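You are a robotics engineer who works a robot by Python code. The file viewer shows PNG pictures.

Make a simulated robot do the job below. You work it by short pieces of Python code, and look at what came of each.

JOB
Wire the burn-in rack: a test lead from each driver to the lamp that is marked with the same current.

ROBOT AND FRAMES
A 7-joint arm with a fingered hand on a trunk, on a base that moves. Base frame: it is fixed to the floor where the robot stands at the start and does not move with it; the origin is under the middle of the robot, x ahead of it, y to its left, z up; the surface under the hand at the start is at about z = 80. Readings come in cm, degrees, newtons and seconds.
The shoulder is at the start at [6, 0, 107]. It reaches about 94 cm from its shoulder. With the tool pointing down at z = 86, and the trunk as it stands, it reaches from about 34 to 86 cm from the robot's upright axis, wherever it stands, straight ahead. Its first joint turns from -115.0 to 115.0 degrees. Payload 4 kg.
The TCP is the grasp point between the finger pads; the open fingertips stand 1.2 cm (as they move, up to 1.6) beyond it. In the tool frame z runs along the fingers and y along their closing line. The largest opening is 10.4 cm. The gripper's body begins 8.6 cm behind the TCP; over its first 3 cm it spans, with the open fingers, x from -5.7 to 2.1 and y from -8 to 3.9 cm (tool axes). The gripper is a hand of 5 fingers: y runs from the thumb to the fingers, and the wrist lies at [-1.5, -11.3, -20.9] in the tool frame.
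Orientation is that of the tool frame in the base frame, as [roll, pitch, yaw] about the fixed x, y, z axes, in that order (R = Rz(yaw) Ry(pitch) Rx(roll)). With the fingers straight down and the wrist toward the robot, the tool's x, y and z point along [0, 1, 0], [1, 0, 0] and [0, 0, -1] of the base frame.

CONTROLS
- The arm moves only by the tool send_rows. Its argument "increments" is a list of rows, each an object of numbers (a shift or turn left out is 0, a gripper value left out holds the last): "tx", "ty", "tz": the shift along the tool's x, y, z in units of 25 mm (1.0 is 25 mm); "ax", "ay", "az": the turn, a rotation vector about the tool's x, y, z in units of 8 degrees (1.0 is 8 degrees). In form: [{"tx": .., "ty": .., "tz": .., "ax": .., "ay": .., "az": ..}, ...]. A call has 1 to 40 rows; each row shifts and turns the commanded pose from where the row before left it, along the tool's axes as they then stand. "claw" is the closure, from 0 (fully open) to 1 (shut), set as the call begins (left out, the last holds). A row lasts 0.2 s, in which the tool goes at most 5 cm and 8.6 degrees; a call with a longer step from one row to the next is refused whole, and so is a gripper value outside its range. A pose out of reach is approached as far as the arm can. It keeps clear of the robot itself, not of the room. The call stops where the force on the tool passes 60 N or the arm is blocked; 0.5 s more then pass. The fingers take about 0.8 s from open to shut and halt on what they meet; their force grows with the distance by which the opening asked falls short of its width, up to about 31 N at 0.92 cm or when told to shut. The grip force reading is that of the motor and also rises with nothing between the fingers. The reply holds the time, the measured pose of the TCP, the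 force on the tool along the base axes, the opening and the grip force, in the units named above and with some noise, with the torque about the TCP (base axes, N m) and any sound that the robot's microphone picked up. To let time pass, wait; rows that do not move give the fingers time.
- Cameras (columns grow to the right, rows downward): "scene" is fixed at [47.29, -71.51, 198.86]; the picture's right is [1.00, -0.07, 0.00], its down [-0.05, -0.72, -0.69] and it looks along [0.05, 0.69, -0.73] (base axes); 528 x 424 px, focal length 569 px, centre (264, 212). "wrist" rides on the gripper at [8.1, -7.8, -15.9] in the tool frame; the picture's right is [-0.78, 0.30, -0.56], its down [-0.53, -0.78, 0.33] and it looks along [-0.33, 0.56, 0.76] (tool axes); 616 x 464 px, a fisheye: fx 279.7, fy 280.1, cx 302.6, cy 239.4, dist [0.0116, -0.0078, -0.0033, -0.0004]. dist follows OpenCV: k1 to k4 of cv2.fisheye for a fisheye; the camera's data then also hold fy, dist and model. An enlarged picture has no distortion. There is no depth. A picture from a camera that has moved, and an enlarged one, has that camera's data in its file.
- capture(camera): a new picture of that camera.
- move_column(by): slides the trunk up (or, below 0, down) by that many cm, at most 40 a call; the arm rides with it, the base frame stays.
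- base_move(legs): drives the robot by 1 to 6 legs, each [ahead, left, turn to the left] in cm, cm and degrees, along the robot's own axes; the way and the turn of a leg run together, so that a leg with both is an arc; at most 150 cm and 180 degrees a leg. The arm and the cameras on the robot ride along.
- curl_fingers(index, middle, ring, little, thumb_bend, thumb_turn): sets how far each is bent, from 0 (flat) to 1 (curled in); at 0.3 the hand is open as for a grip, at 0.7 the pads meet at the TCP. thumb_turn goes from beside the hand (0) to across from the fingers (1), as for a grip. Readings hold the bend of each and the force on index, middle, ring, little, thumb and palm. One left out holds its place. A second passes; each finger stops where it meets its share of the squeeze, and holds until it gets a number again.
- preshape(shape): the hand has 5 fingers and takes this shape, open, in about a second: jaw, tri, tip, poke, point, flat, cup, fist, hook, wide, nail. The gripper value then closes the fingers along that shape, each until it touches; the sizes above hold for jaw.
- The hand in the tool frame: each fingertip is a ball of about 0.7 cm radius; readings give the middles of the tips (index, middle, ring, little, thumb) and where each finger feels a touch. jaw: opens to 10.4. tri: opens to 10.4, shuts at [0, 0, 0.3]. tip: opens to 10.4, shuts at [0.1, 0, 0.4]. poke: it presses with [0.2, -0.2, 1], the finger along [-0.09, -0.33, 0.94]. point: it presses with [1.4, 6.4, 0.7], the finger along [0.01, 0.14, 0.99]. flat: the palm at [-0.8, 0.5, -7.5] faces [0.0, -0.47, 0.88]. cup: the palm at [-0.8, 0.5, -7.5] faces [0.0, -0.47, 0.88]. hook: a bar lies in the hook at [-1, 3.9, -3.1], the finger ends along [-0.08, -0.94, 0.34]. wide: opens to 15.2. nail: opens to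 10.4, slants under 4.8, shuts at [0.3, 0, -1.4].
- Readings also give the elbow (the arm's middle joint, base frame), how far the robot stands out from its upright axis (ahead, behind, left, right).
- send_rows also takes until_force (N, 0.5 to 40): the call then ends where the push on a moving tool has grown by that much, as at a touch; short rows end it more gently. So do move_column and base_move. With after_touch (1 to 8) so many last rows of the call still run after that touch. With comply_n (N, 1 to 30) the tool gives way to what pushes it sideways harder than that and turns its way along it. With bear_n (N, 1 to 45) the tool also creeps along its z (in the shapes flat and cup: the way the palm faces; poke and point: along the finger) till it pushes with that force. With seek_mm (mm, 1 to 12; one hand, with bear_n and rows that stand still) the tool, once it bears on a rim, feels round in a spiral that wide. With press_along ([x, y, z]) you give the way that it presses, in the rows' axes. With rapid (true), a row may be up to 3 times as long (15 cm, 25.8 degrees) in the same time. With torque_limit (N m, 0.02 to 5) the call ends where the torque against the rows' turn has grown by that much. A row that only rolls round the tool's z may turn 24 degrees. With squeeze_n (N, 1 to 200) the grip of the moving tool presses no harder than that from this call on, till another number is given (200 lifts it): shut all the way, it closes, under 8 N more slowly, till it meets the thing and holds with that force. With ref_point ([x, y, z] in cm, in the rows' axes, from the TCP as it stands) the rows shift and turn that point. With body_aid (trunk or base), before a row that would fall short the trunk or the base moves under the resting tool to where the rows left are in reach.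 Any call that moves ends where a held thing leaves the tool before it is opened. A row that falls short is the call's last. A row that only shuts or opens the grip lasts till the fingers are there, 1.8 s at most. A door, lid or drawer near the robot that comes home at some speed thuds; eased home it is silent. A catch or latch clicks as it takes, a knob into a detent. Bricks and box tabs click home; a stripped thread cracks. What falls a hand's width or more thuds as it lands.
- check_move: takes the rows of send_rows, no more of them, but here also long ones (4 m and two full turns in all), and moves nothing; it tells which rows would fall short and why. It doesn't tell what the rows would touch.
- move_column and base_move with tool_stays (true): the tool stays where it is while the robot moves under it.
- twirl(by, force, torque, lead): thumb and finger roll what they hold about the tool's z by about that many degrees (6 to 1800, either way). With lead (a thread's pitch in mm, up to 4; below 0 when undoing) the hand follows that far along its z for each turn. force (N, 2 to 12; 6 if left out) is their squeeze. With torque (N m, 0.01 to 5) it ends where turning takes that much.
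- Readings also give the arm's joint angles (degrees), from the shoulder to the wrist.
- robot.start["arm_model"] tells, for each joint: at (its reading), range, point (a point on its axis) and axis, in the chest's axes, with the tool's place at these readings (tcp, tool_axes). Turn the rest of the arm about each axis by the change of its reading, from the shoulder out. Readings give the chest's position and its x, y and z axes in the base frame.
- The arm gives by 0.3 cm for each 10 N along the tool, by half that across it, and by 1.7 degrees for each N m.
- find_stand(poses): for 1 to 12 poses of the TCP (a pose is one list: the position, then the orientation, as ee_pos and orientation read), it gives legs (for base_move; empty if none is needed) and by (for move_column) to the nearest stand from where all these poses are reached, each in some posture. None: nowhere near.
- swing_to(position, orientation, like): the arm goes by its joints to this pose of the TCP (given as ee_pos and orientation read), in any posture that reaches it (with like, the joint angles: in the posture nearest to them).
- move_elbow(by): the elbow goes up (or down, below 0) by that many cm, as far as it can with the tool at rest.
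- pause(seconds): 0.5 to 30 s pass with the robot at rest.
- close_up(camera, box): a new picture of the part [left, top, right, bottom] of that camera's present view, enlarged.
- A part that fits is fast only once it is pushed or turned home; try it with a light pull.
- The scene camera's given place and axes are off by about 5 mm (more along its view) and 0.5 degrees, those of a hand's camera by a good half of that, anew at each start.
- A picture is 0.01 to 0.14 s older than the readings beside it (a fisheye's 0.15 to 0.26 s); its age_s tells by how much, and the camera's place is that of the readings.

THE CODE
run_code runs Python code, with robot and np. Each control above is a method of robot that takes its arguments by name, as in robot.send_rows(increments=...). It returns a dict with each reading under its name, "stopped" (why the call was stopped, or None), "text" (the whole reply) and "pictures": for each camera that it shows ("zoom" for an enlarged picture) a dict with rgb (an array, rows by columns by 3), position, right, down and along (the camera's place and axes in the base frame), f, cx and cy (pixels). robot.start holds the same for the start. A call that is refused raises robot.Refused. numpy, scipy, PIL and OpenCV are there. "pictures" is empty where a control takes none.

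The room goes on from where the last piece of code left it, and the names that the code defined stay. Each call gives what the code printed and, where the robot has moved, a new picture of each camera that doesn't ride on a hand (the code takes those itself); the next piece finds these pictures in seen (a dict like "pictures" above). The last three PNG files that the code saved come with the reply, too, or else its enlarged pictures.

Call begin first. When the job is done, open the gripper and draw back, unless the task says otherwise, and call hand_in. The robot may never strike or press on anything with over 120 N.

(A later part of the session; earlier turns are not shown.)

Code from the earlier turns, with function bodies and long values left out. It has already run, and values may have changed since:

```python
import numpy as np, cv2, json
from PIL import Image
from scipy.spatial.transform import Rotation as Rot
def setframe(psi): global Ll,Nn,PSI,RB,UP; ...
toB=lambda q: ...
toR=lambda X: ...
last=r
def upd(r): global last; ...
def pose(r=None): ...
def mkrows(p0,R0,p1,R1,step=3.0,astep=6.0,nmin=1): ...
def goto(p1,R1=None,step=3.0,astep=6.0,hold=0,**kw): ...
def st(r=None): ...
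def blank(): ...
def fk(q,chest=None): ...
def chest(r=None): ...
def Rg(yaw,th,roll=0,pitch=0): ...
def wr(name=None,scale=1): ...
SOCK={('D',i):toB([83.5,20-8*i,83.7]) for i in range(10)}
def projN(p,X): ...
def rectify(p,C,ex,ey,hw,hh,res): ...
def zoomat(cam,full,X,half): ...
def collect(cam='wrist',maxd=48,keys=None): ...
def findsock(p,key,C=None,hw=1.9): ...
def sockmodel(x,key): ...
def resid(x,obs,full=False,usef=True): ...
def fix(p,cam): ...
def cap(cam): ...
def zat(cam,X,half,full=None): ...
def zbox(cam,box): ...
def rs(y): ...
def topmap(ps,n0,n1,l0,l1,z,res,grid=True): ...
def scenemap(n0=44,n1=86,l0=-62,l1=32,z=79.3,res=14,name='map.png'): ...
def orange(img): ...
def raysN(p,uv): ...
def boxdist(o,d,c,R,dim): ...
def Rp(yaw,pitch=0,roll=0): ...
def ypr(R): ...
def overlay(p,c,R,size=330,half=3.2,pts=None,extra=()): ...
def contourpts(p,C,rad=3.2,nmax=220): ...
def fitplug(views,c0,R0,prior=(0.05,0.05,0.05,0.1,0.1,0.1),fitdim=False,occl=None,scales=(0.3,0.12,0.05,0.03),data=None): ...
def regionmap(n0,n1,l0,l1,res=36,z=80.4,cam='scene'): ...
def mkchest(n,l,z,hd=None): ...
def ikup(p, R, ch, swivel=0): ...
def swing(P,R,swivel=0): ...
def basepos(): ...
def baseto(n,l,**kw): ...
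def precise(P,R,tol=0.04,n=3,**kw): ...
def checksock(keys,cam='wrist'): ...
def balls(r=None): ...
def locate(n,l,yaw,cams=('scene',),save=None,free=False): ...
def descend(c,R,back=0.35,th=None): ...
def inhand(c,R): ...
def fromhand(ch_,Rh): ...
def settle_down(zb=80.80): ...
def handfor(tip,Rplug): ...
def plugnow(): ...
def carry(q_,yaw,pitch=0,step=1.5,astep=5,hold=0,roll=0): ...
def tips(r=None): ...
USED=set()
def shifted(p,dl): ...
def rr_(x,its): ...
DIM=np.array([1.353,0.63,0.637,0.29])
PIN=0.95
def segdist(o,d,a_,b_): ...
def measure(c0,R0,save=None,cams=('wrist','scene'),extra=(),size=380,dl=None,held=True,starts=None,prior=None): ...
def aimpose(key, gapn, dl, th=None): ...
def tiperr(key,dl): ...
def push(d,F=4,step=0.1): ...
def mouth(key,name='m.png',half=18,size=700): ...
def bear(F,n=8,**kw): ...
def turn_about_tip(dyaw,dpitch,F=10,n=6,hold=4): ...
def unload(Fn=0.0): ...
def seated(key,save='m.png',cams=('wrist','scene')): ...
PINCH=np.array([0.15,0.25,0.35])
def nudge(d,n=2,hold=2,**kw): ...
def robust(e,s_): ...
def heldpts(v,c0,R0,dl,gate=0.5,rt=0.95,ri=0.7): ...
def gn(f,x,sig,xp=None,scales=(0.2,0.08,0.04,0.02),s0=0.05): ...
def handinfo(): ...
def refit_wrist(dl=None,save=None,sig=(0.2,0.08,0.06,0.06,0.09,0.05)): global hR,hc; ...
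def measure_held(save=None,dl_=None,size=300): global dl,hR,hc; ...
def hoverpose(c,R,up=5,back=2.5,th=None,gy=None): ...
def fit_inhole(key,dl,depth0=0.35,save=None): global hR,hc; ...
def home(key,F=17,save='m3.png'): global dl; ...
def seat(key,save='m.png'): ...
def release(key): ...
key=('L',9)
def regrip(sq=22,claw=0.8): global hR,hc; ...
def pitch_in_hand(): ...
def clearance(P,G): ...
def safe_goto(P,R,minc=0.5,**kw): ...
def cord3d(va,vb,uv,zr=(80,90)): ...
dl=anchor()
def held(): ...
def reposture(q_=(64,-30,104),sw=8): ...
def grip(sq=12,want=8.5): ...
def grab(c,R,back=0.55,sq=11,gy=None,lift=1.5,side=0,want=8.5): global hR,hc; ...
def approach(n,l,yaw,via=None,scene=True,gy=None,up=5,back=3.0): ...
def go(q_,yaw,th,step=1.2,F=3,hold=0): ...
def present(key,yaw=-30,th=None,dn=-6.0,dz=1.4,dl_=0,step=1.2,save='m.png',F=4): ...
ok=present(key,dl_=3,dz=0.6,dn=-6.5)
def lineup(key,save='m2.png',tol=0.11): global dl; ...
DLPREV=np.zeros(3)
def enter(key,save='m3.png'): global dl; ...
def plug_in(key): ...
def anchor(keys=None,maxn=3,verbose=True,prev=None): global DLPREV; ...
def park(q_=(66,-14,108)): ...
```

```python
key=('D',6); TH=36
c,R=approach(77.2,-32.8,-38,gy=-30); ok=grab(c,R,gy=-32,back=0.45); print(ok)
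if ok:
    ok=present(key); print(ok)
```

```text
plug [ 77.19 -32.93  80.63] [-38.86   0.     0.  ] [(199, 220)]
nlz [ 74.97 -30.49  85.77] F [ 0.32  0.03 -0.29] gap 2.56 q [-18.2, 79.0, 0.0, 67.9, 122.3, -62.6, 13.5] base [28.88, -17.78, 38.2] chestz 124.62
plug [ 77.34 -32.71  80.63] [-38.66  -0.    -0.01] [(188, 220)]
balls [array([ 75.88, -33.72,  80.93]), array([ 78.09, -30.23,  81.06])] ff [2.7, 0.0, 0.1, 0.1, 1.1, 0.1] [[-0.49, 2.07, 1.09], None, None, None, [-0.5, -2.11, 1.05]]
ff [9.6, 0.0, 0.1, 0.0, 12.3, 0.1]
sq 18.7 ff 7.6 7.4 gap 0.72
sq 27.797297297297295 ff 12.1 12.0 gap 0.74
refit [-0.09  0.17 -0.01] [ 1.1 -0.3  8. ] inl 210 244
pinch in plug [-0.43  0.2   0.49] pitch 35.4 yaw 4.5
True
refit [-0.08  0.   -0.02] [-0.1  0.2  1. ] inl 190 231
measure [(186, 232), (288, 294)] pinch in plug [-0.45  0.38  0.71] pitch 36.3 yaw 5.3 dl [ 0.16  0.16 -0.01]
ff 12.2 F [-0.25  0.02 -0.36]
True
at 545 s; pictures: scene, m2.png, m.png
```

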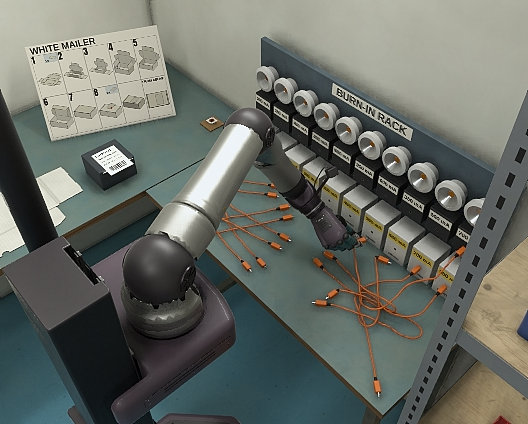

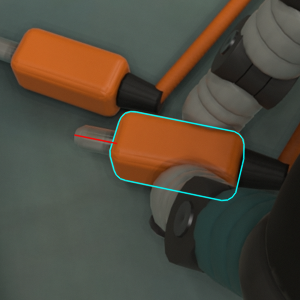

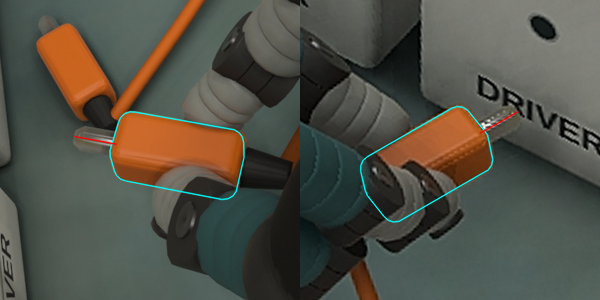

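```python
ok=plug_in(key); print(ok)
if ok:
    park(); Image.fromarray(regionmap(45,87,-64,-17,res=18,z=80.6)).save('m.png')
```

```text
refit [ 0.2   0.17 -0.01] [ 0.2 -0.4  1.3] inl 213 245
tip err [-0.53  0.19  0.13] [1.59 0.48 1.54] dl [-0.03  0.07  0.11]
refit [-0.19 -0.15  0.01] [-0.4 -1.6 -0.9] inl 199 245
tip err [-0.48 -0.05  0.08] [0.68 2.13 1.17] dl [ 0.02  0.07 -0.01]
F [-3.78  0.49  0.9 ] ff 25.6
refit [ 0.11  0.08 -0.02] [0.8 0.2 2.6] inl 235 248
free fit tip [0.3  0.04 0.04]
depth 0.31 ypr [3.1 1.8 2. ] off [0. 0.] inl 205 225
moved [ 0.37 -0.06 -0.12] F [-17.71  -0.96   3.4 ] ff 27.5 29.1
depth 0.52 ypr [ 6.4 -0.5 -0.5] off [-0.    0.01] inl 212 218
  >> heard: snap
moved [0.28 0.34 0.04] F [-10.87   1.25   4.2 ]
tips [0.13, 0.89, 0.4] [-0.06, -1.2, 0.18] ff 28.0 28.8 F [-10.87   1.25   4.2 ] bend 0.67 [0.65, 1.0]
moved [ 0.23 -0.03  0.18] F [-14.59  -0.82   5.9 ] ff 27.9 27.9
depth 1.01 ypr [ 0.  -0.3  1. ] off [ 0.02 -0.  ] inl 204 219
eased F [-3.75 -0.79  2.1 ]
SEAT ('D', 6) depth 0.95 [ 1.6  5.  -6.3] 254 300
True
nlz [ 65.91 -14.01 107.83] F [-0.48  0.41  0.27] gap 2.56 q [-36.5, 41.2, 4.2, 101.7, 114.6, -62.6, 10.0] base [28.88, -17.78, 38.2] chestz 124.83
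at 569 s; pictures: scene, m2.png, m3.png, m.png
```

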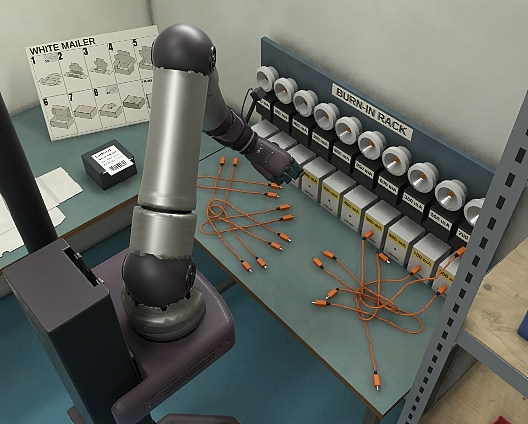

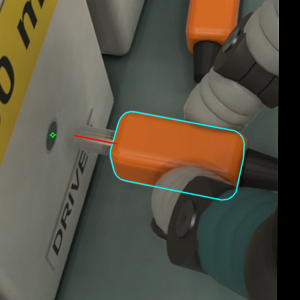

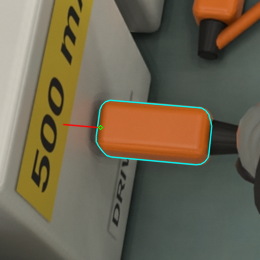

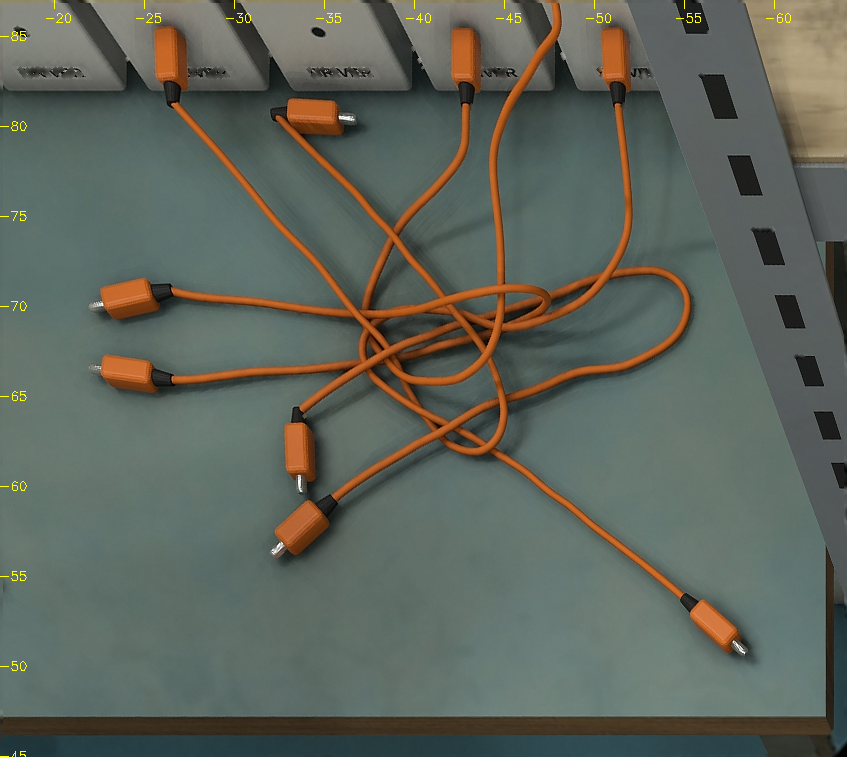

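```python
c,R=locate(80.5,-34.4,-93)
upd(robot.send_rows(increments=[{}]*3,claw=0.96))
G=Rg(0,38); assert safe_goto(toB([72,-33.5,96]),G); assert safe_goto(toB([78,-33.6,87]),G,hold=3)
c,R=locate(*toR(c)[:2],ypr(R)[0],cams=('wrist',),save='m.png'); dl=anchor(); print(last['fingertips'][0],last['fingertips'][4])
q=toR(c); X=toB([min(q[0]+0.85,81.45-toR(dl)[0]),q[1]+0.7,82.6]); P=X-G@PINCH; print(toR(X),clearance(P,G))
safe_goto(P+toB([-0.3,0,1]),G,step=0.8,minc=0.2,until_force=3); safe_goto(P,G,step=0.3,minc=0.2,until_force=3,hold=2); st()
nudge([0,0,-1.0],n=6,until_force=2.5); st(); print(last['finger forces'],last.get('touch'),[toR(b) for b in balls()])
Image.fromarray(zat('wrist',c,70)['rgb']).resize((400,400)).save('m2.png')
```

```text
plug [ 80.5  -34.51  80.63] [-92.95  -0.01   0.  ] [(171, 220)]
plug [ 80.86 -34.31  80.63] [-93.17  -0.     0.01] [(162, 220)]
anchor [-0.18  0.07  0.01] ['L6', 'L7', 'L8'] [0.01 0.   0.01]
[0.17, 0.97, 0.39] [0.0, -1.01, 0.36]
[ 81.63 -33.61  82.6 ] (0.7, 'driver', 'iDIP')
nlz [ 81.39 -33.49  82.66] F [-0.   -0.2  -0.09] gap 0.47 q [-15.3, 82.3, -8.1, 72.4, 91.6, -37.9, 19.0] base [28.88, -17.78, 38.2] chestz 124.91
STOPPED: stopped in row 8: the force on the tool changed by as much as was asked; the commanded pose now lies on the row's line, as far along as the tool got
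nlz [ 81.47 -33.31  81.85] F [ 0.82 -0.85  2.35] gap 0.19 q [-15.2, 83.6, -7.8, 71.0, 91.7, -38.1, 18.9] base [28.88, -17.78, 38.2] chestz 124.9
[0.3, 0.1, 0.0, 0.0, 0.1, 0.0] [[0.15, 1.18, 1.04], None, None, None, None] [array([ 81.89, -34.13,  81.47]), array([ 81.75, -32.2 ,  81.66])]
at 581 s; pictures: scene, m.png, m2.png
```

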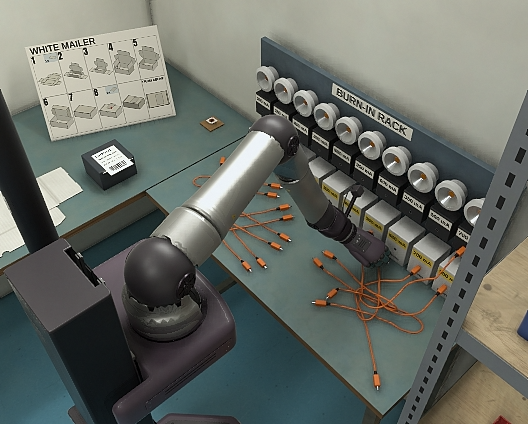

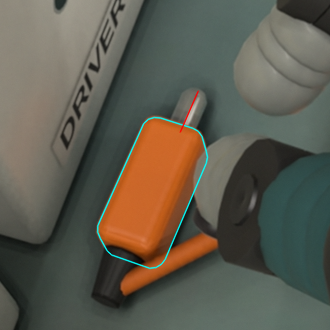

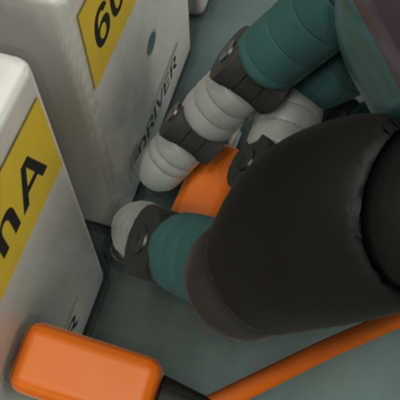

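```python
nudge(toB([-1.2,0,-0.25]),n=4,hold=1,until_force=5); st(); ims=[zat('wrist',c,70)['rgb']]
nudge(toB([-3.3,0,-0.05]),n=8,hold=2,until_force=5); st(); ims.append(zat('wrist',toB([78,-34,81]),70)['rgb'])
nudge([0,0,5],n=4,hold=3); ims.append(zat('wrist',toB([78,-34,81]),70)['rgb'])
Image.fromarray(np.hstack(ims)).resize((1050,350)).save('m.png')
```

```text
nlz [ 80.3  -33.46  81.65] F [ 0.82 -0.25  0.2 ] gap 0.37 q [-16.0, 83.1, -8.5, 73.7, 89.9, -37.7, 22.3] base [28.88, -17.78, 38.2] chestz 124.91
nlz [ 77.   -33.49  81.58] F [ 0.02 -0.01  0.07] gap 0.46 q [-18.3, 81.6, -9.7, 80.8, 85.3, -37.5, 30.8] base [28.88, -17.78, 38.2] chestz 124.91
at 586 s; pictures: scene, m.png
```

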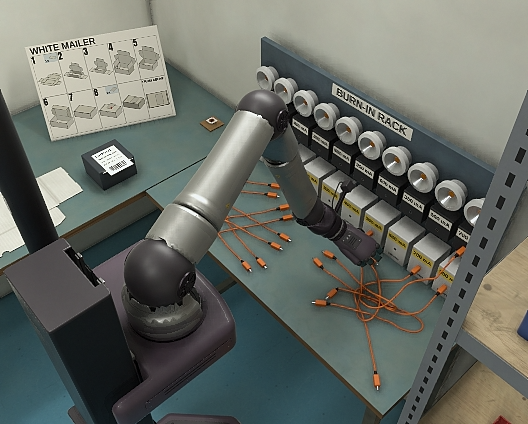

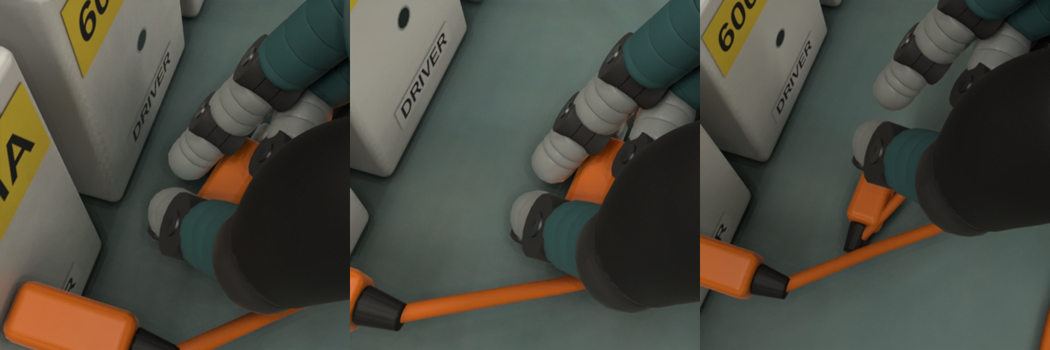

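```python
park(); Image.fromarray(regionmap(58,85,-50,-22,res=28,z=80.6)).save('m.png')
```

```text
nlz [ 65.69 -14.18 107.84] F [-0.24 -0.05  0.39] gap 0.46 q [-36.8, 40.8, 3.8, 102.2, 114.8, -62.2, 10.1] base [28.88, -17.78, 38.2] chestz 124.85
at 591 s; pictures: scene, m.png
```

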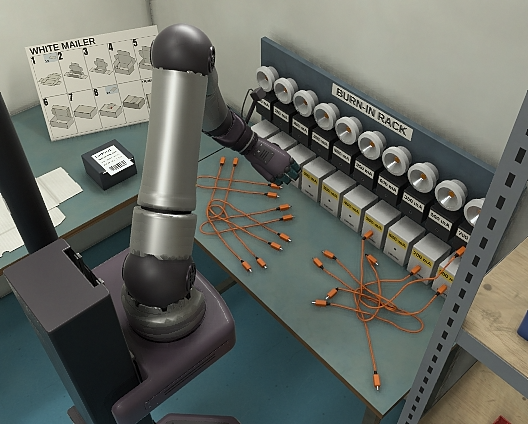

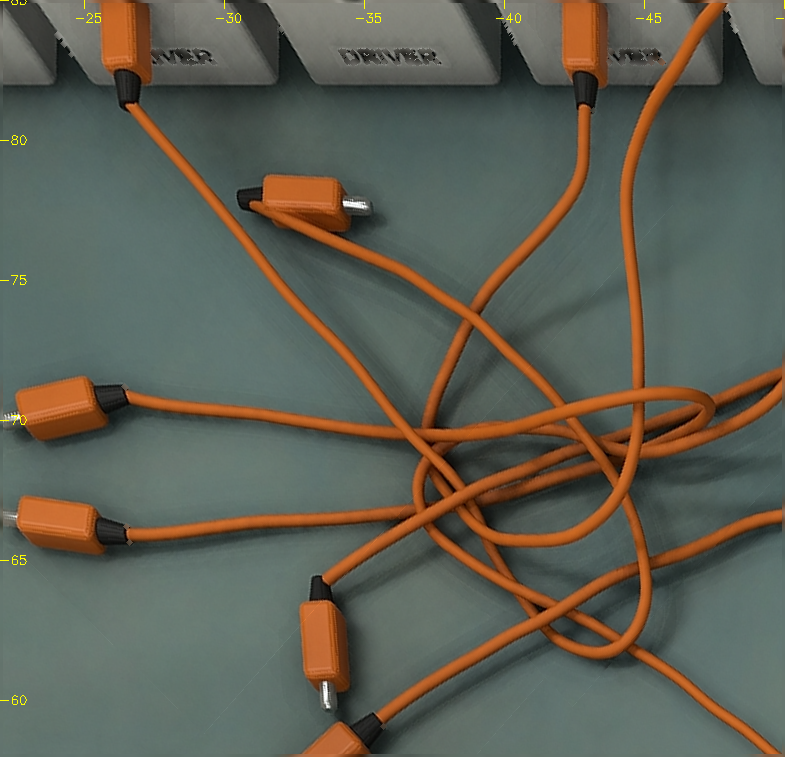

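```python
upd(robot.send_rows(increments=[{}]*3,claw=0.99,squeeze_n=8))
G=Rg(22,34); assert safe_goto(toB([72,-33,96]),G); assert safe_goto(toB([78,-32,88]),G,hold=3); dl=anchor(); print(last['fingertips'][0],last['fingertips'][4])
X=toB([79.35,-31.2,82.3])-dl; P=X-G@PINCH
safe_goto(P+toB([0.3,-0.8,2]),G,step=0.8,minc=0.2,until_force=3); safe_goto(P,G,step=0.4,minc=0.2,until_force=3,hold=2); st()
ims=[zat('wrist',toB([78,-32,81]),70)['rgb']]
nudge([0,0,-1.15],n=6,hold=2); st(); print(last['finger forces'],last.get('touch'),[toR(b) for b in balls()])
ims.append(zat('wrist',toB([78,-32,81]),70)['rgb'])
Image.fromarray(np.hstack(ims)).resize((800,400)).save('m.png')
```

```text
anchor [-0.06  0.09 -0.03] ['L6', 'L5', 'L7'] [0.01 0.01 0.  ]
[0.19, 0.44, 0.41] [0.01, -0.33, 0.3]
nlz [ 79.01 -31.08  82.48] F [-0.12  0.13  0.43] gap 0.03 q [-13.8, 78.3, -8.7, 84.3, 55.7, -30.7, 35.2] base [28.88, -17.78, 38.2] chestz 124.95
nlz [ 78.95 -31.16  81.21] F [-0.21  0.19  2.06] gap 0.03 q [-13.5, 80.1, -8.5, 82.7, 55.4, -31.0, 35.6] base [28.88, -17.78, 38.2] chestz 124.95
[0.0, 0.0, 0.0, 0.1, 0.0, 0.0] None [array([ 79.38, -31.63,  80.97]), array([ 78.98, -30.79,  80.96])]
at 605 s; pictures: scene, m.png
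```

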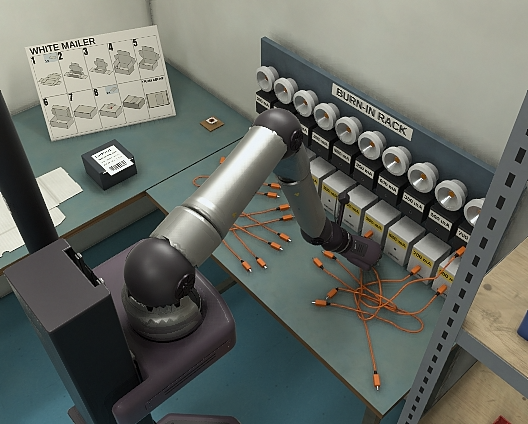

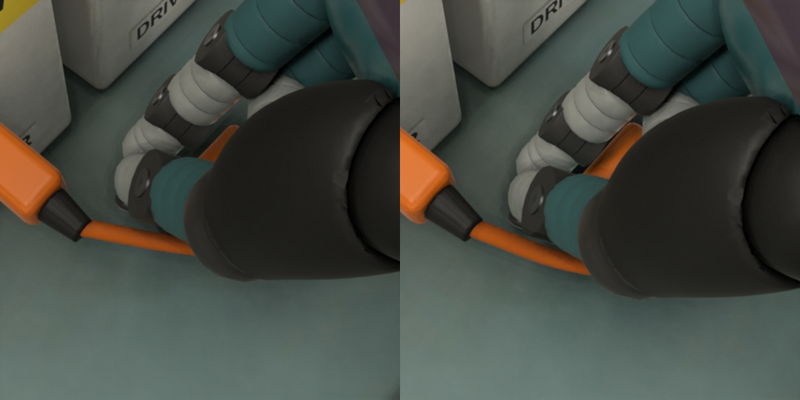

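```python
p,G0=pose(); X=p+G0@PINCH+[0,0,0.08]; G=Rg(15,18); print(clearance(X-G@PINCH,G)); safe_goto(X-G@PINCH,G,astep=4,hold=3,minc=0.2); st()
nudge(toB([-2.0,-0.8,0]),n=5,hold=1,until_force=5); ims=[zat('wrist',toB([78,-32,81]),70)['rgb']]
nudge(toB([-2.0,-1.6,0]),n=6,hold=2,until_force=5); st(); ims.append(zat('wrist',toB([78,-32,81]),70)['rgb'])
Image.fromarray(np.hstack(ims)).resize((800,400)).save('m2.png')
nudge([0,0,6],n=4,hold=0); upd(robot.send_rows(increments=[{}]*2,claw=0.77)); park(); Image.fromarray(regionmap(58,85,-50,-22,res=22,z=80.6)).save('m.png')
```

```text
(1.7, 'driver', 'iPIP')
nlz [ 79.14 -30.98  81.33] F [-0.5  -0.31  0.56] gap 0.03 q [-12.5, 79.3, -4.4, 72.3, 104.6, -33.2, -18.3] base [28.88, -17.78, 38.2] chestz 125.05
nlz [ 75.14 -33.38  81.38] F [0.5  0.02 1.73] gap 0.03 q [-14.8, 76.8, -9.6, 82.4, 96.6, -27.7, -5.7] base [28.88, -17.78, 38.2] chestz 125.06
nlz [ 66.13 -14.06 107.98] F [-0.29  0.53  0.34] gap 2.07 q [-40.4, 41.1, -1.2, 101.3, 117.7, -60.1, 8.1] base [28.88, -17.78, 38.2] chestz 124.87
at 619 s; pictures: scene, m2.png, m.png
```

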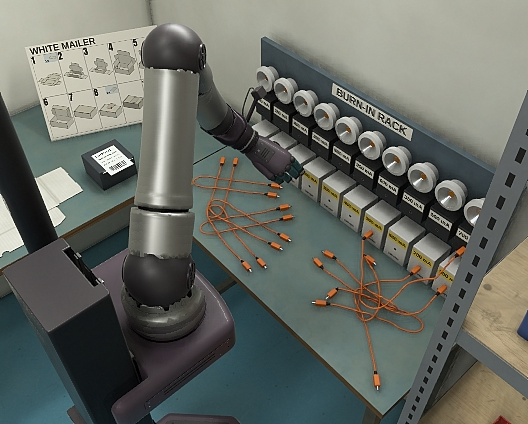

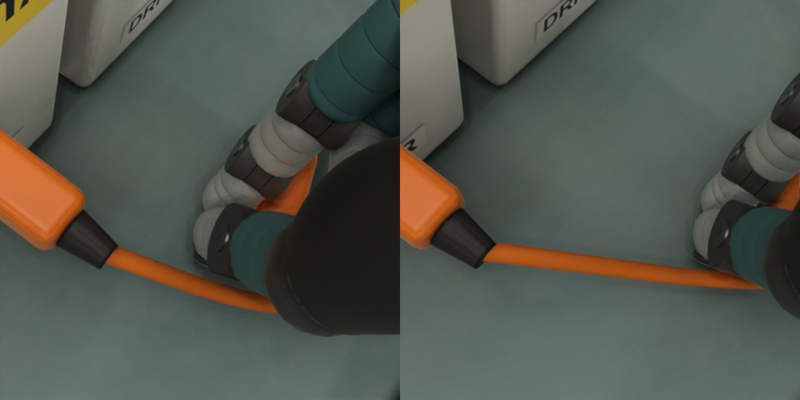

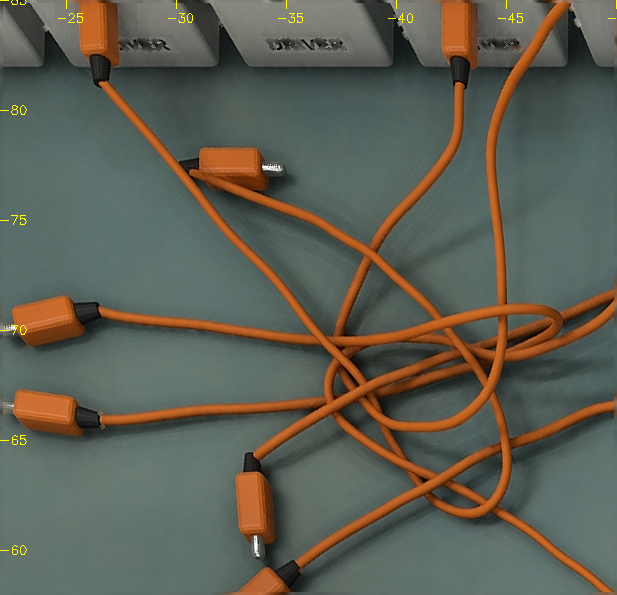

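```python
c,R=locate(77.3,-32.5,-93)
for nm,q_,yaw in (('pick',(77.3,-32.8,81.3),72),('up',(76,-32,87),100),('drop',(75,-22,81.5),150),('drop',(75,-22,81.5),175)):
    G=Rg(yaw,0); q,e,pts=ikup(toB(q_),G,chest()); print(nm,q.round(),round(e,2),clearance(toB(q_),G))
blank()
```

```text
plug [ 77.32 -32.62  80.63] [-90.05  -0.01  -0.  ] [(155, 220)]
pick [ -3.  75.  -4.  82.  40. -14. -20.] 0.0 (0.7, 'driver', 'iPIP')
up [  7.  65.   2.  89. -38. -13.  24.] 0.0 (1.9, 'driver', 'rPIP')
drop [   1.   78.   -1.   71. -106.  -35.   55.] 0.0 (1.1, 'driver', 'lPIP')
drop [   2.   83.   -1.   57. -128.  -52.   56.] 0.0 (1.8, 'driver', 'lPIP')
at 619 s; pictures: b.png
```

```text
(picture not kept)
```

```python
baseto(16,-32); upd(robot.move_column(by=5)); st()
for nm,q_,yaw in (('pick',(77.3,-32.8,81.3),72),('up',(76,-32,87),100),('drop',(74.5,-22,81.5),160)):
    G=Rg(yaw,0); q,e,pts=ikup(toB(q_),G,chest()); print(nm,q.round(),round(e,2),clearance(toB(q_),G))
assert safe_goto(toB([70,-30,100]),Rg(40,15)); G=Rg(74,0); assert safe_goto(toB([76,-34.5,88]),G,hold=3,claw=0.79); st()
c,R=locate(77.3,-32.6,-90,cams=('wrist',),save='m.png')
```

```text
nlz [ 69.99 -14.26 112.79] F [-0.64 -0.51  0.1 ] gap 2.07 q [-40.5, 41.3, -1.2, 101.3, 117.6, -60.0, 8.1] base [32.24, -15.83, 38.3] chestz 129.97
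pick [ -3.  80.  -3.  84.  29. -22.  -9.] 0.0 (0.7, 'driver', 'iPIP')
up [  5.  71.  -0.  92. -26. -21.  13.] 0.0 (1.9, 'driver', 'rPIP')
drop [   2.   83.   -1.   71. -106.  -38.   43.] 0.0 (1.7, 'driver', 'lPIP')
nlz [ 76.11 -34.41  88.16] F [ 0.18  0.01 -0.49] gap 1.87 q [-2.9, 68.9, -6.0, 94.6, 18.8, -19.5, -0.2] base [32.23, -15.83, 38.3] chestz 129.99
plug [ 77.53 -32.35  80.63] [-89.39  -0.     0.  ] [(153, 220)]
at 626 s; pictures: scene, m.png
```

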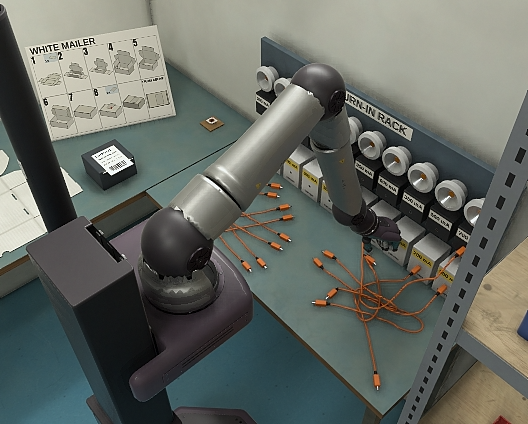

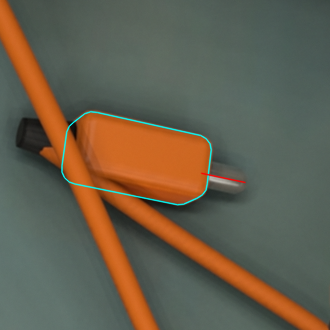

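```python
upd(robot.send_rows(increments=[{}]*3,claw=0.75)); G=Rg(80,0); X=c+toB([-0.4,-0.5,0.3]); P=X-G@PINCH; print(clearance(P,G))
safe_goto(P+[0,0,3],G,step=1,minc=0.2,until_force=3); goto(P+[0,0,2],G,hold=2); goto(P+[0,0,0.3],G,step=0.3,until_force=3,hold=1); st()
for k in range(3):
    if max(last['finger forces'])>0.9 or toR(last.get('mean force',[0,0,0]))[2]>1.5: break
    nudge([0,0,-0.2])
print([toR(b) for b in balls()],last['finger forces'],last.get('touch')); ims=[zat('wrist',c,60)['rgb']]
r=upd(robot.send_rows(increments=[{}]*6,claw=1.0,squeeze_n=10)); tips(); print(r.get('touch')); ims.append(zat('wrist',c,60)['rgb'])
Image.fromarray(np.hstack(ims)).resize((800,400)).save('m.png')
```

```text
(1.1, 'driver', 'iPIP')
nlz [ 76.78 -33.1   81.58] F [ 0.22 -0.04 -0.4 ] gap 2.26 q [-0.3, 79.4, -2.6, 85.7, 12.1, -21.6, -1.4] base [32.23, -15.83, 38.3] chestz 129.99
[array([ 78.91, -33.53,  80.85]), array([ 74.93, -32.84,  81.02])] [2.0, 0.0, 0.0, 0.0, 0.0, 0.0] [[0.27, 1.96, 1.15], None, None, None, None]
tips [0.14, 1.57, 0.54] [0.0, -0.9, 0.31] ff 14.3 2.0 F [-0.59  0.28  3.63] bend 0.62 [0.7, 1.0]
[[0.11, 1.28, 0.63], None, None, None, [0.32, -1.35, 1.3]]
at 636 s; pictures: scene, m.png
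```

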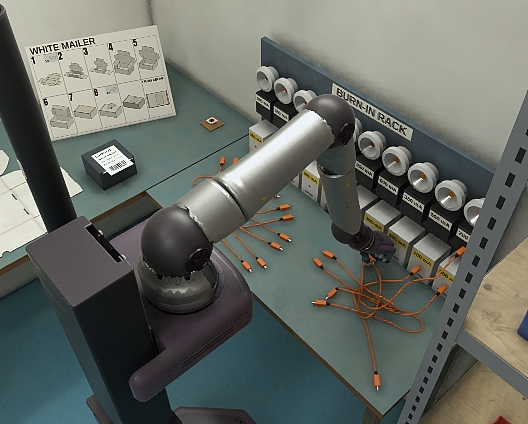

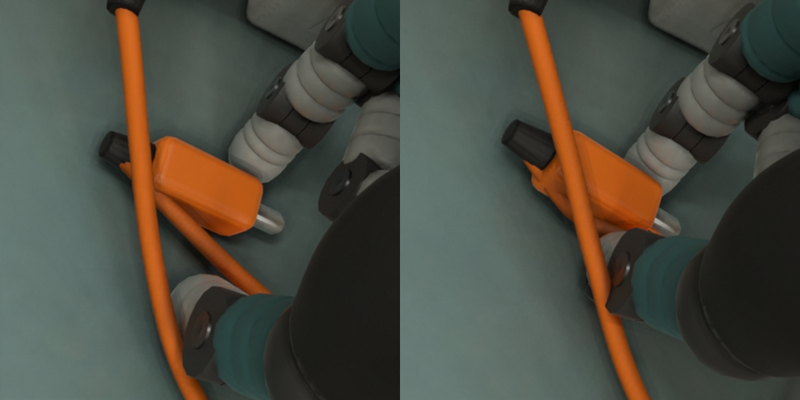

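```python
def heldI(): return last['finger forces'][0]>2
ims=[]
for q_,yaw in (((76.3,-33,84),85),((75,-29,86),110),((74,-22,84.5),150)):
    r=safe_goto(toB(q_),Rg(yaw,0),step=0.8,astep=5,until_force=5,hold=1); print(last['finger forces'],toR(last['ft_force'])); ims.append(zat('wrist',pose()[0],70)['rgb'])
    if r is None or r.get('stopped') or not heldI(): break
st(); Image.fromarray(np.hstack(ims)).resize((330*len(ims),330)).save('m.png')
```

```text
STOPPED: stopped in row 2: the held thing left the tool; the commanded pose is now the measured one
  >> stopped in row 2: the held thing left the tool; the commanded pose is now the measured one
[12.5, 0.0, 0.1, 0.0, 0.0, 0.2] [ 0.   0.  -0.3]
nlz [ 76.67 -33.08  81.62] F [ 0.   0.  -0.3] gap 0.48 q [0.6, 79.3, -1.8, 85.9, 10.5, -21.9, -1.5] base [32.23, -15.83, 38.3] chestz 129.99
at 639 s; pictures: scene, m.png
```

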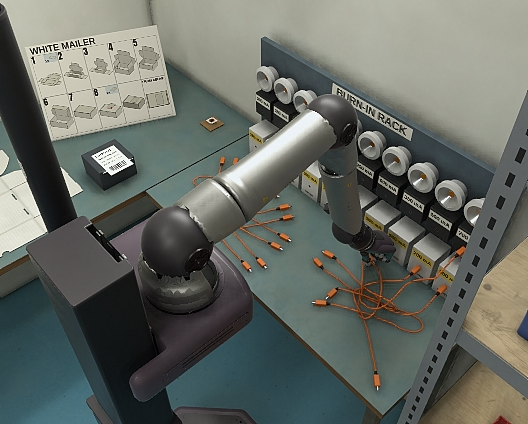

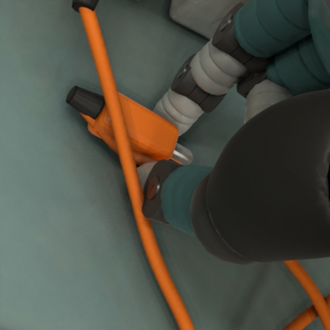

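```python
ims=[]
for q_,yaw in (((76.3,-33,84),85),((75,-29,86),110),((74,-22,84.5),150)):
    r=safe_goto(toB(q_),Rg(yaw,0),step=0.8,astep=5,until_force=5,hold=1); print(last['finger forces'],toR(last['ft_force'])); ims.append(zat('wrist',pose()[0],70)['rgb'])
    if r is None or r.get('stopped') or not heldI(): break
st(); Image.fromarray(np.hstack(ims)).resize((330*len(ims),330)).save('m.png')
```

```text
[10.7, 0.1, 0.0, 0.0, 6.4, 0.1] [ 0.74 -0.19 -0.5 ]
[10.2, 0.0, 0.1, 0.0, 5.7, 0.1] [ 1.14 -0.49 -0.3 ]
STOPPED: stopped in row 8: the force on the tool changed by as much as was asked; the commanded pose now lies on the row's line, as far along as the tool got
[0.1, 0.0, 0.1, 0.0, 0.0, 0.0] [ 1.01 -1.65  0.1 ]
nlz [ 74.39 -25.1   85.07] F [ 1.01 -1.65  0.1 ] gap 0.26 q [27.9, 81.7, 32.4, 86.4, -53.8, -2.7, -15.6] base [32.22, -15.83, 38.4] chestz 129.99
at 649 s; pictures: scene, m.png
```

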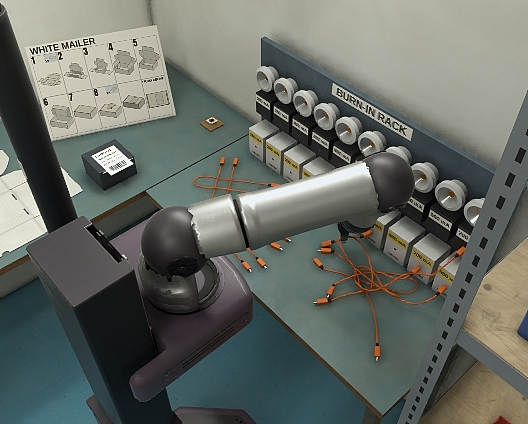

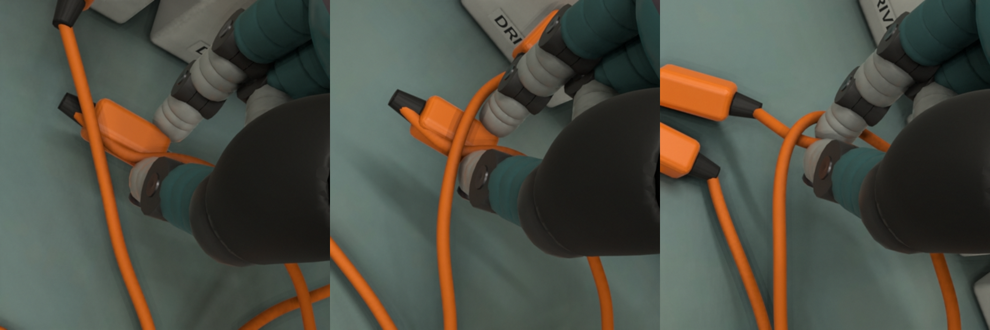

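```python
nudge(toB([0,-0.5,-2.6]),n=5,hold=1,until_force=3); st()
upd(robot.send_rows(increments=[{}]*4,claw=0.75)); im=zat('wrist',pose()[0],90)['rgb']
nudge([0,0,6],n=6,hold=1,until_force=3); st()
Image.fromarray(np.hstack([im,zat('wrist',pose()[0]-[0,0,5],90)['rgb']])).resize((700,350)).save('m2.png')
assert safe_goto(toB([70,-25,100]),Rg(120,5)); swing(toB([64,-14,108]),Rg(0,38),5); st()
Image.fromarray(regionmap(45,87,-60,-13,res=18,z=80.6)).save('m.png')
```

```text
STOPPED: stopped in row 6: the force on the tool changed by as much as was asked; the commanded pose now lies on the row's line, as far along as the tool got
nlz [ 74.78 -25.68  82.74] F [ 1.23 -1.69  1.  ] gap 0.26 q [28.9, 86.0, 33.2, 83.0, -55.5, -2.3, -17.1] base [32.23, -15.83, 38.3] chestz 129.94
nlz [ 74.76 -25.74  88.65] F [0.04 0.22 0.6 ] gap 2.37 q [30.5, 77.4, 35.2, 89.7, -53.5, 0.2, -15.7] base [32.23, -15.83, 38.4] chestz 129.94
nlz [ 63.98 -13.94 108.  ] F [ 0.98 -0.37 -0.1 ] gap 2.37 q [-39.7, 44.7, 6.9, 108.9, 111.8, -62.2, 22.6] base [32.23, -15.83, 38.3] chestz 130.03
at 663 s; pictures: scene, m2.png, m.png
```

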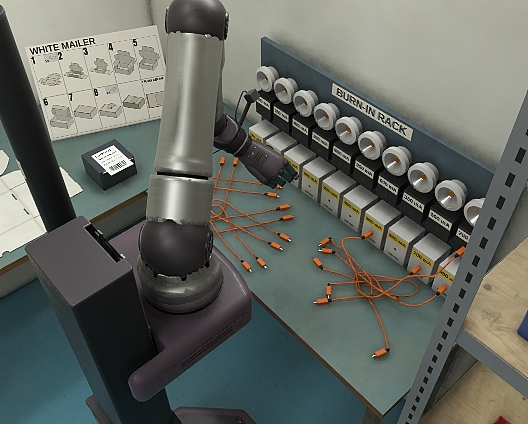

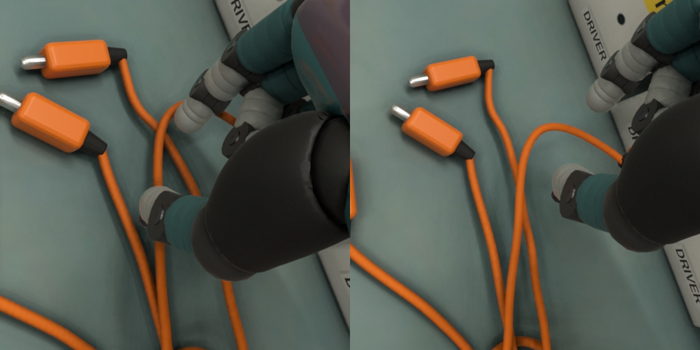

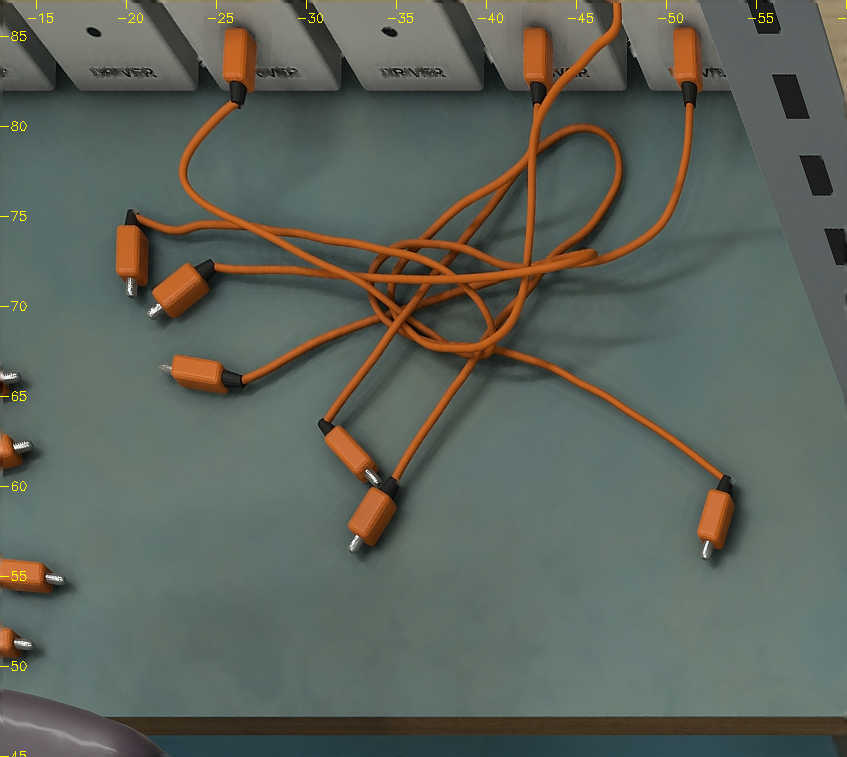

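```python
Image.fromarray(regionmap(63,83,-50,-26,res=42,z=81.5)).save('m.png')
for nm,q_,yaws in (('B1',(73.3,-20.3),(160,180)),('B3a',(71,-23.3),(120,135)),('B3b',(66.2,-24.4),(80,)),('B4a',(62,-32.2),(-125,-140)),('B4b',(58.7,-33.9),(135,150)),('B5',(58.6,-52.8),(165,190))):
    for yaw in yaws:
        G=Rg(yaw,35); P=toB([*q_,81.3]); q,e,pts=ikup(P,G,chest()); print(nm,yaw,q.round(),round(e,2),clearance(P,G))
```

```text
B1 160 [   4.  105.   -0.   27. -133.  -77.   95.] 0.0 (-1.9, 'lamp', 'wrist')
B1 180 [   1.  115.   -0.    4. -143.  -92.   93.] 1.44 (-5.5, 'lamp', 'wrist')
B3a 120 [ 12.  89.  -0.  72. -95. -48.  75.] 0.0 (4.1, 'driver', 'palm')
B3a 135 [  11.   92.   -0.   60. -113.  -56.   83.] 0.0 (2.7, 'driver', 'palm')
B3b 80 [ 11.  86.   2. 100. -32. -53.  42.] 0.0 (12.2, 'driver', 'iPIP')
B4a -125 [  -9.  100.  -16.   41. -162.  -90.   44.] 0.0 (1.2, 'lamp', 'wrist')
B4a -140 [  -2.  100.   -8.   39. -162.  -90.   54.] 0.0 (0.6, 'lamp', 'wrist')
B4b 135 [  27.   87.   -1.   80. -118.  -55.   64.] 0.01 (6.3, 'shelf3', 'wrist')
B4b 150 [  24.   89.   -1.   72. -130.  -61.   67.] 0.0 (7.2, 'shelf3', 'wrist')
B5 165 [  38.  102.   -1.   35. -157.  -89.   69.] 0.01 (-5.5, 'shelf2', 'wrist')
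B5 190 [  29.  105.   -8.   28. -162.  -96.   56.] 0.01 (-4.1, 'shelf3', 'wrist')
at 663 s; pictures: m.png
```

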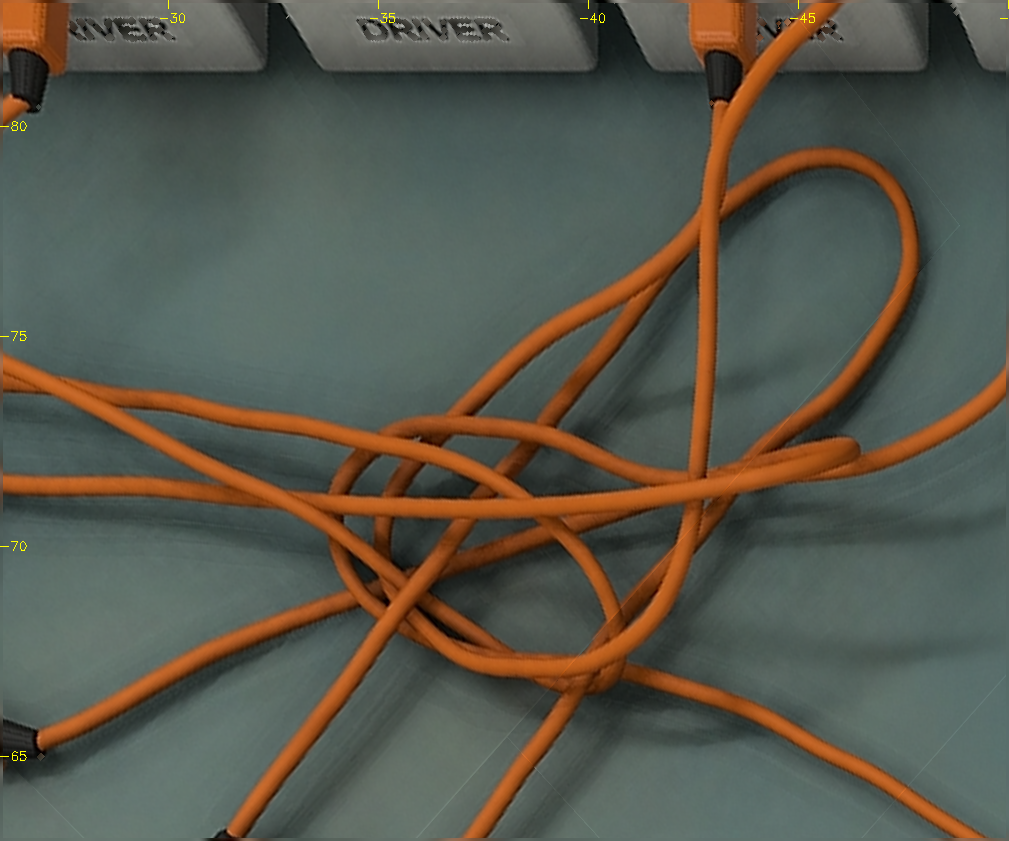

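```python
key=('D',7); TH=35
c,R=locate(58.4,-33.7,150)
P,G=hoverpose(c,R,up=14,back=3,gy=145); assert safe_goto(toB([62,-28,102]),Rg(50,35)); assert safe_goto(P,G); st()
c,R=approach(*toR(c)[:2],ypr(R)[0],scene=False,gy=145,up=6); ok=grab(c,R,gy=146,back=0.4); print(ok)
```

```text
plug [ 58.31 -33.69  80.63] [148.23  -0.     0.  ] [(203, 220)]
nlz [ 60.86 -35.92  94.85] F [-0.13  0.98 -0.5 ] gap 2.37 q [8.7, 72.6, -25.3, 85.3, -110.1, -79.4, 65.0] base [32.23, -15.83, 38.3] chestz 130.05
nlz [ 61.13 -35.55  86.88] F [ 0.13  0.12 -0.24] gap 2.37 q [10.2, 84.1, -22.8, 76.7, -106.8, -76.1, 63.5] base [32.23, -15.83, 38.3] chestz 130.05
plug [ 58.52 -33.38  80.63] [148.34   0.    -0.  ] [(190, 220)]
balls [array([ 60.04, -32.09,  81.  ]), array([ 57.57, -35.47,  81.09])] ff [0.1, 0.0, 0.0, 0.0, 1.5, 0.0] [None, None, None, None, [-0.54, -2.16, 1.16]]
STOPPED: stopped in row 1: the held thing left the tool; the commanded pose is now the measured one
  >> stopped in row 1: the held thing left the tool; the commanded pose is now the measured one
ff [2.2, 0.0, 0.0, 0.0, 2.2, 0.0]
refit [ 0.08  0.38 -0.02] [-1.7  0.4  3.4] inl 248 305
pinch in plug [-0.61 -0.06  0.56] pitch 35.2 yaw 4.6
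True
at 681 s; pictures: scene, m.png, m2.png
```

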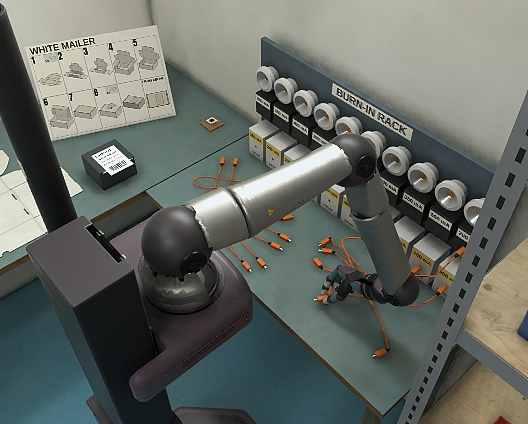

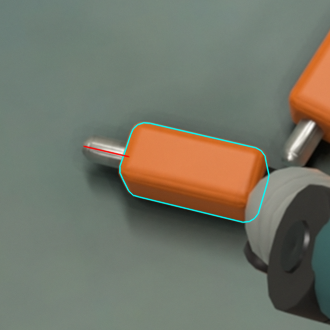

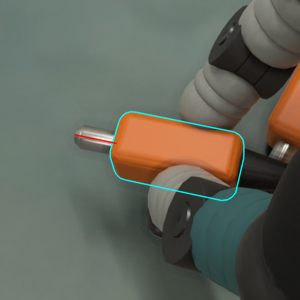

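```python
print(last['finger forces'])
go((62,-33,87),120,38); go((66,-31,90),65,42); st(); go((73,-33,89.5),0,45,hold=2); st()
ok=present(key,dz=2.0,yaw=-25); print(ok)
Image.fromarray(zbox('scene',[310,200,460,340])['rgb']).save('m2.png')
```

```text
[9.0, 0.0, 0.1, 0.0, 8.9, 0.0]
nlz [ 65.91 -30.96  89.74] F [-0.62  0.35  0.5 ] gap 1.13 q [16.2, 75.3, -0.9, 113.9, -29.6, -61.9, 51.5] base [32.23, -15.83, 38.3] chestz 130.05
nlz [ 73.07 -33.15  89.58] F [-0.01 -0.33 -0.29] gap 1.19 q [6.7, 80.6, 23.0, 99.9, 52.0, -72.3, 42.2] base [32.23, -15.83, 38.3] chestz 130.05
refit [-0.21 -0.17  0.01] [-1.8 -2.2 -0.3] inl 209 246
measure [(217, 244), (217, 240)] pinch in plug [-0.43  0.32  0.76] pitch 33.6 yaw 4.4 dl [ 0.11  0.04 -0.02]
ff 9.5 F [-0.22 -0.21 -0.36]
True
at 695 s; pictures: scene, m.png, m2.png
```

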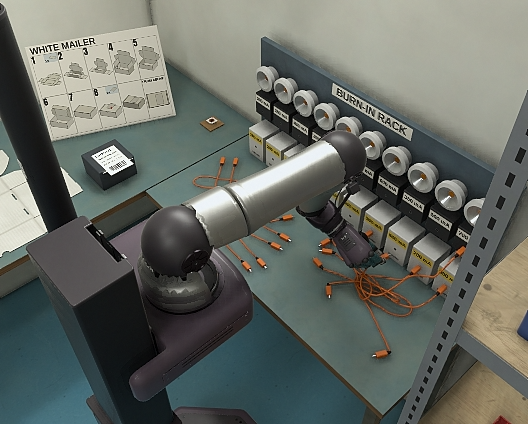

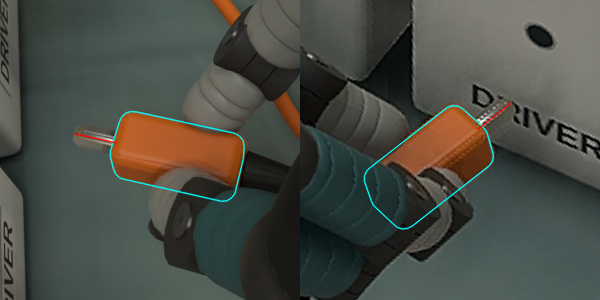

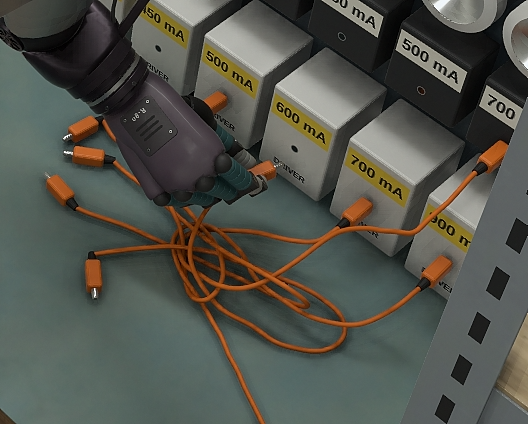

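```python
def home(key,F=17,save='m3.png'):
    global dl
    y=ypr(plugnow()[1]); snap=False
    for k in range(4):
        p,G=pose(); c,R=plugnow(); tip=c+(DIM[0]+PIN-0.2)*R[:,0]
        dy=-y[0]-(3 if k==0 else 0); dp=-y[1]*0.8
        Q=Rot.from_rotvec(np.radians(dy)*UP-np.radians(dp)*Ll).as_matrix()
        rows=mkrows(p,G,tip+Q@(p-tip),Q@G,nmin=5)+[{}]*6
        r=upd(robot.send_rows(increments=rows,bear_n=F,press_along=[float(x) for x in G.T@Nn])); snap|='snap' in r['text']
        print('moved',toR(pose()[0]-p),'F',toR(r['ft_force']),'ff',r['finger forces'][0],r['finger forces'][4])
        dl=anchor(verbose=False); x=fit_inhole(key,dl,save=save); y=x[1:4]
        if snap or x[0]>0.93: return True
        if r.get('stopped') or x[0]<0.2: return False
    return False
def Bmap(l0=-60,l1=-8,res=17): park((64,-8,108)); Image.fromarray(regionmap(46,86,l0,l1,res=res,z=80.6)).save('m.png')
ok=plug_in(key); print(ok)
if ok: Bmap()
```

```text
refit [ 0.09 -0.06  0.02] [ 0.9 -0.4 -0.1] inl 217 241
tip err [-0.69  0.16 -0.02] [ 0.28  0.42 -0.48] dl [-0.05  0.12 -0.07]
refit [ 0.1  -0.05  0.02] [0.5 1.  1.5] inl 218 247
tip err [-0.55  0.12 -0.07] [ 1.81 -0.56  0.07] dl [-0.03  0.12 -0.08]
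refit [0.13 0.08 0.01] [ 1.8 -2.3 -2.2] inl 234 282
tip err [-0.5   0.04  0.16] [-0.42  1.69  1.9 ] dl [-0.06  0.05 -0.05]
refit [-0.08 -0.    0.01] [ 0.2 -0.1 -0.9] inl 236 268
tip err [-0.52 -0.12  0.11] [-1.31  1.8   2.1 ] dl [-0.02  0.16 -0.06]
F [-3.    0.02 -0.4 ] ff 9.9
refit [-0.21 -0.01  0.05] [0.3 4.2 3.5] inl 232 260
free fit tip [ 0.2  -0.09 -0.2 ]
depth 0.17 ypr [ 3.4 -1.1  0.3] off [-0.  0.] inl 210 229
not entered
False
at 704 s; pictures: scene, m2.png, m3.png
```

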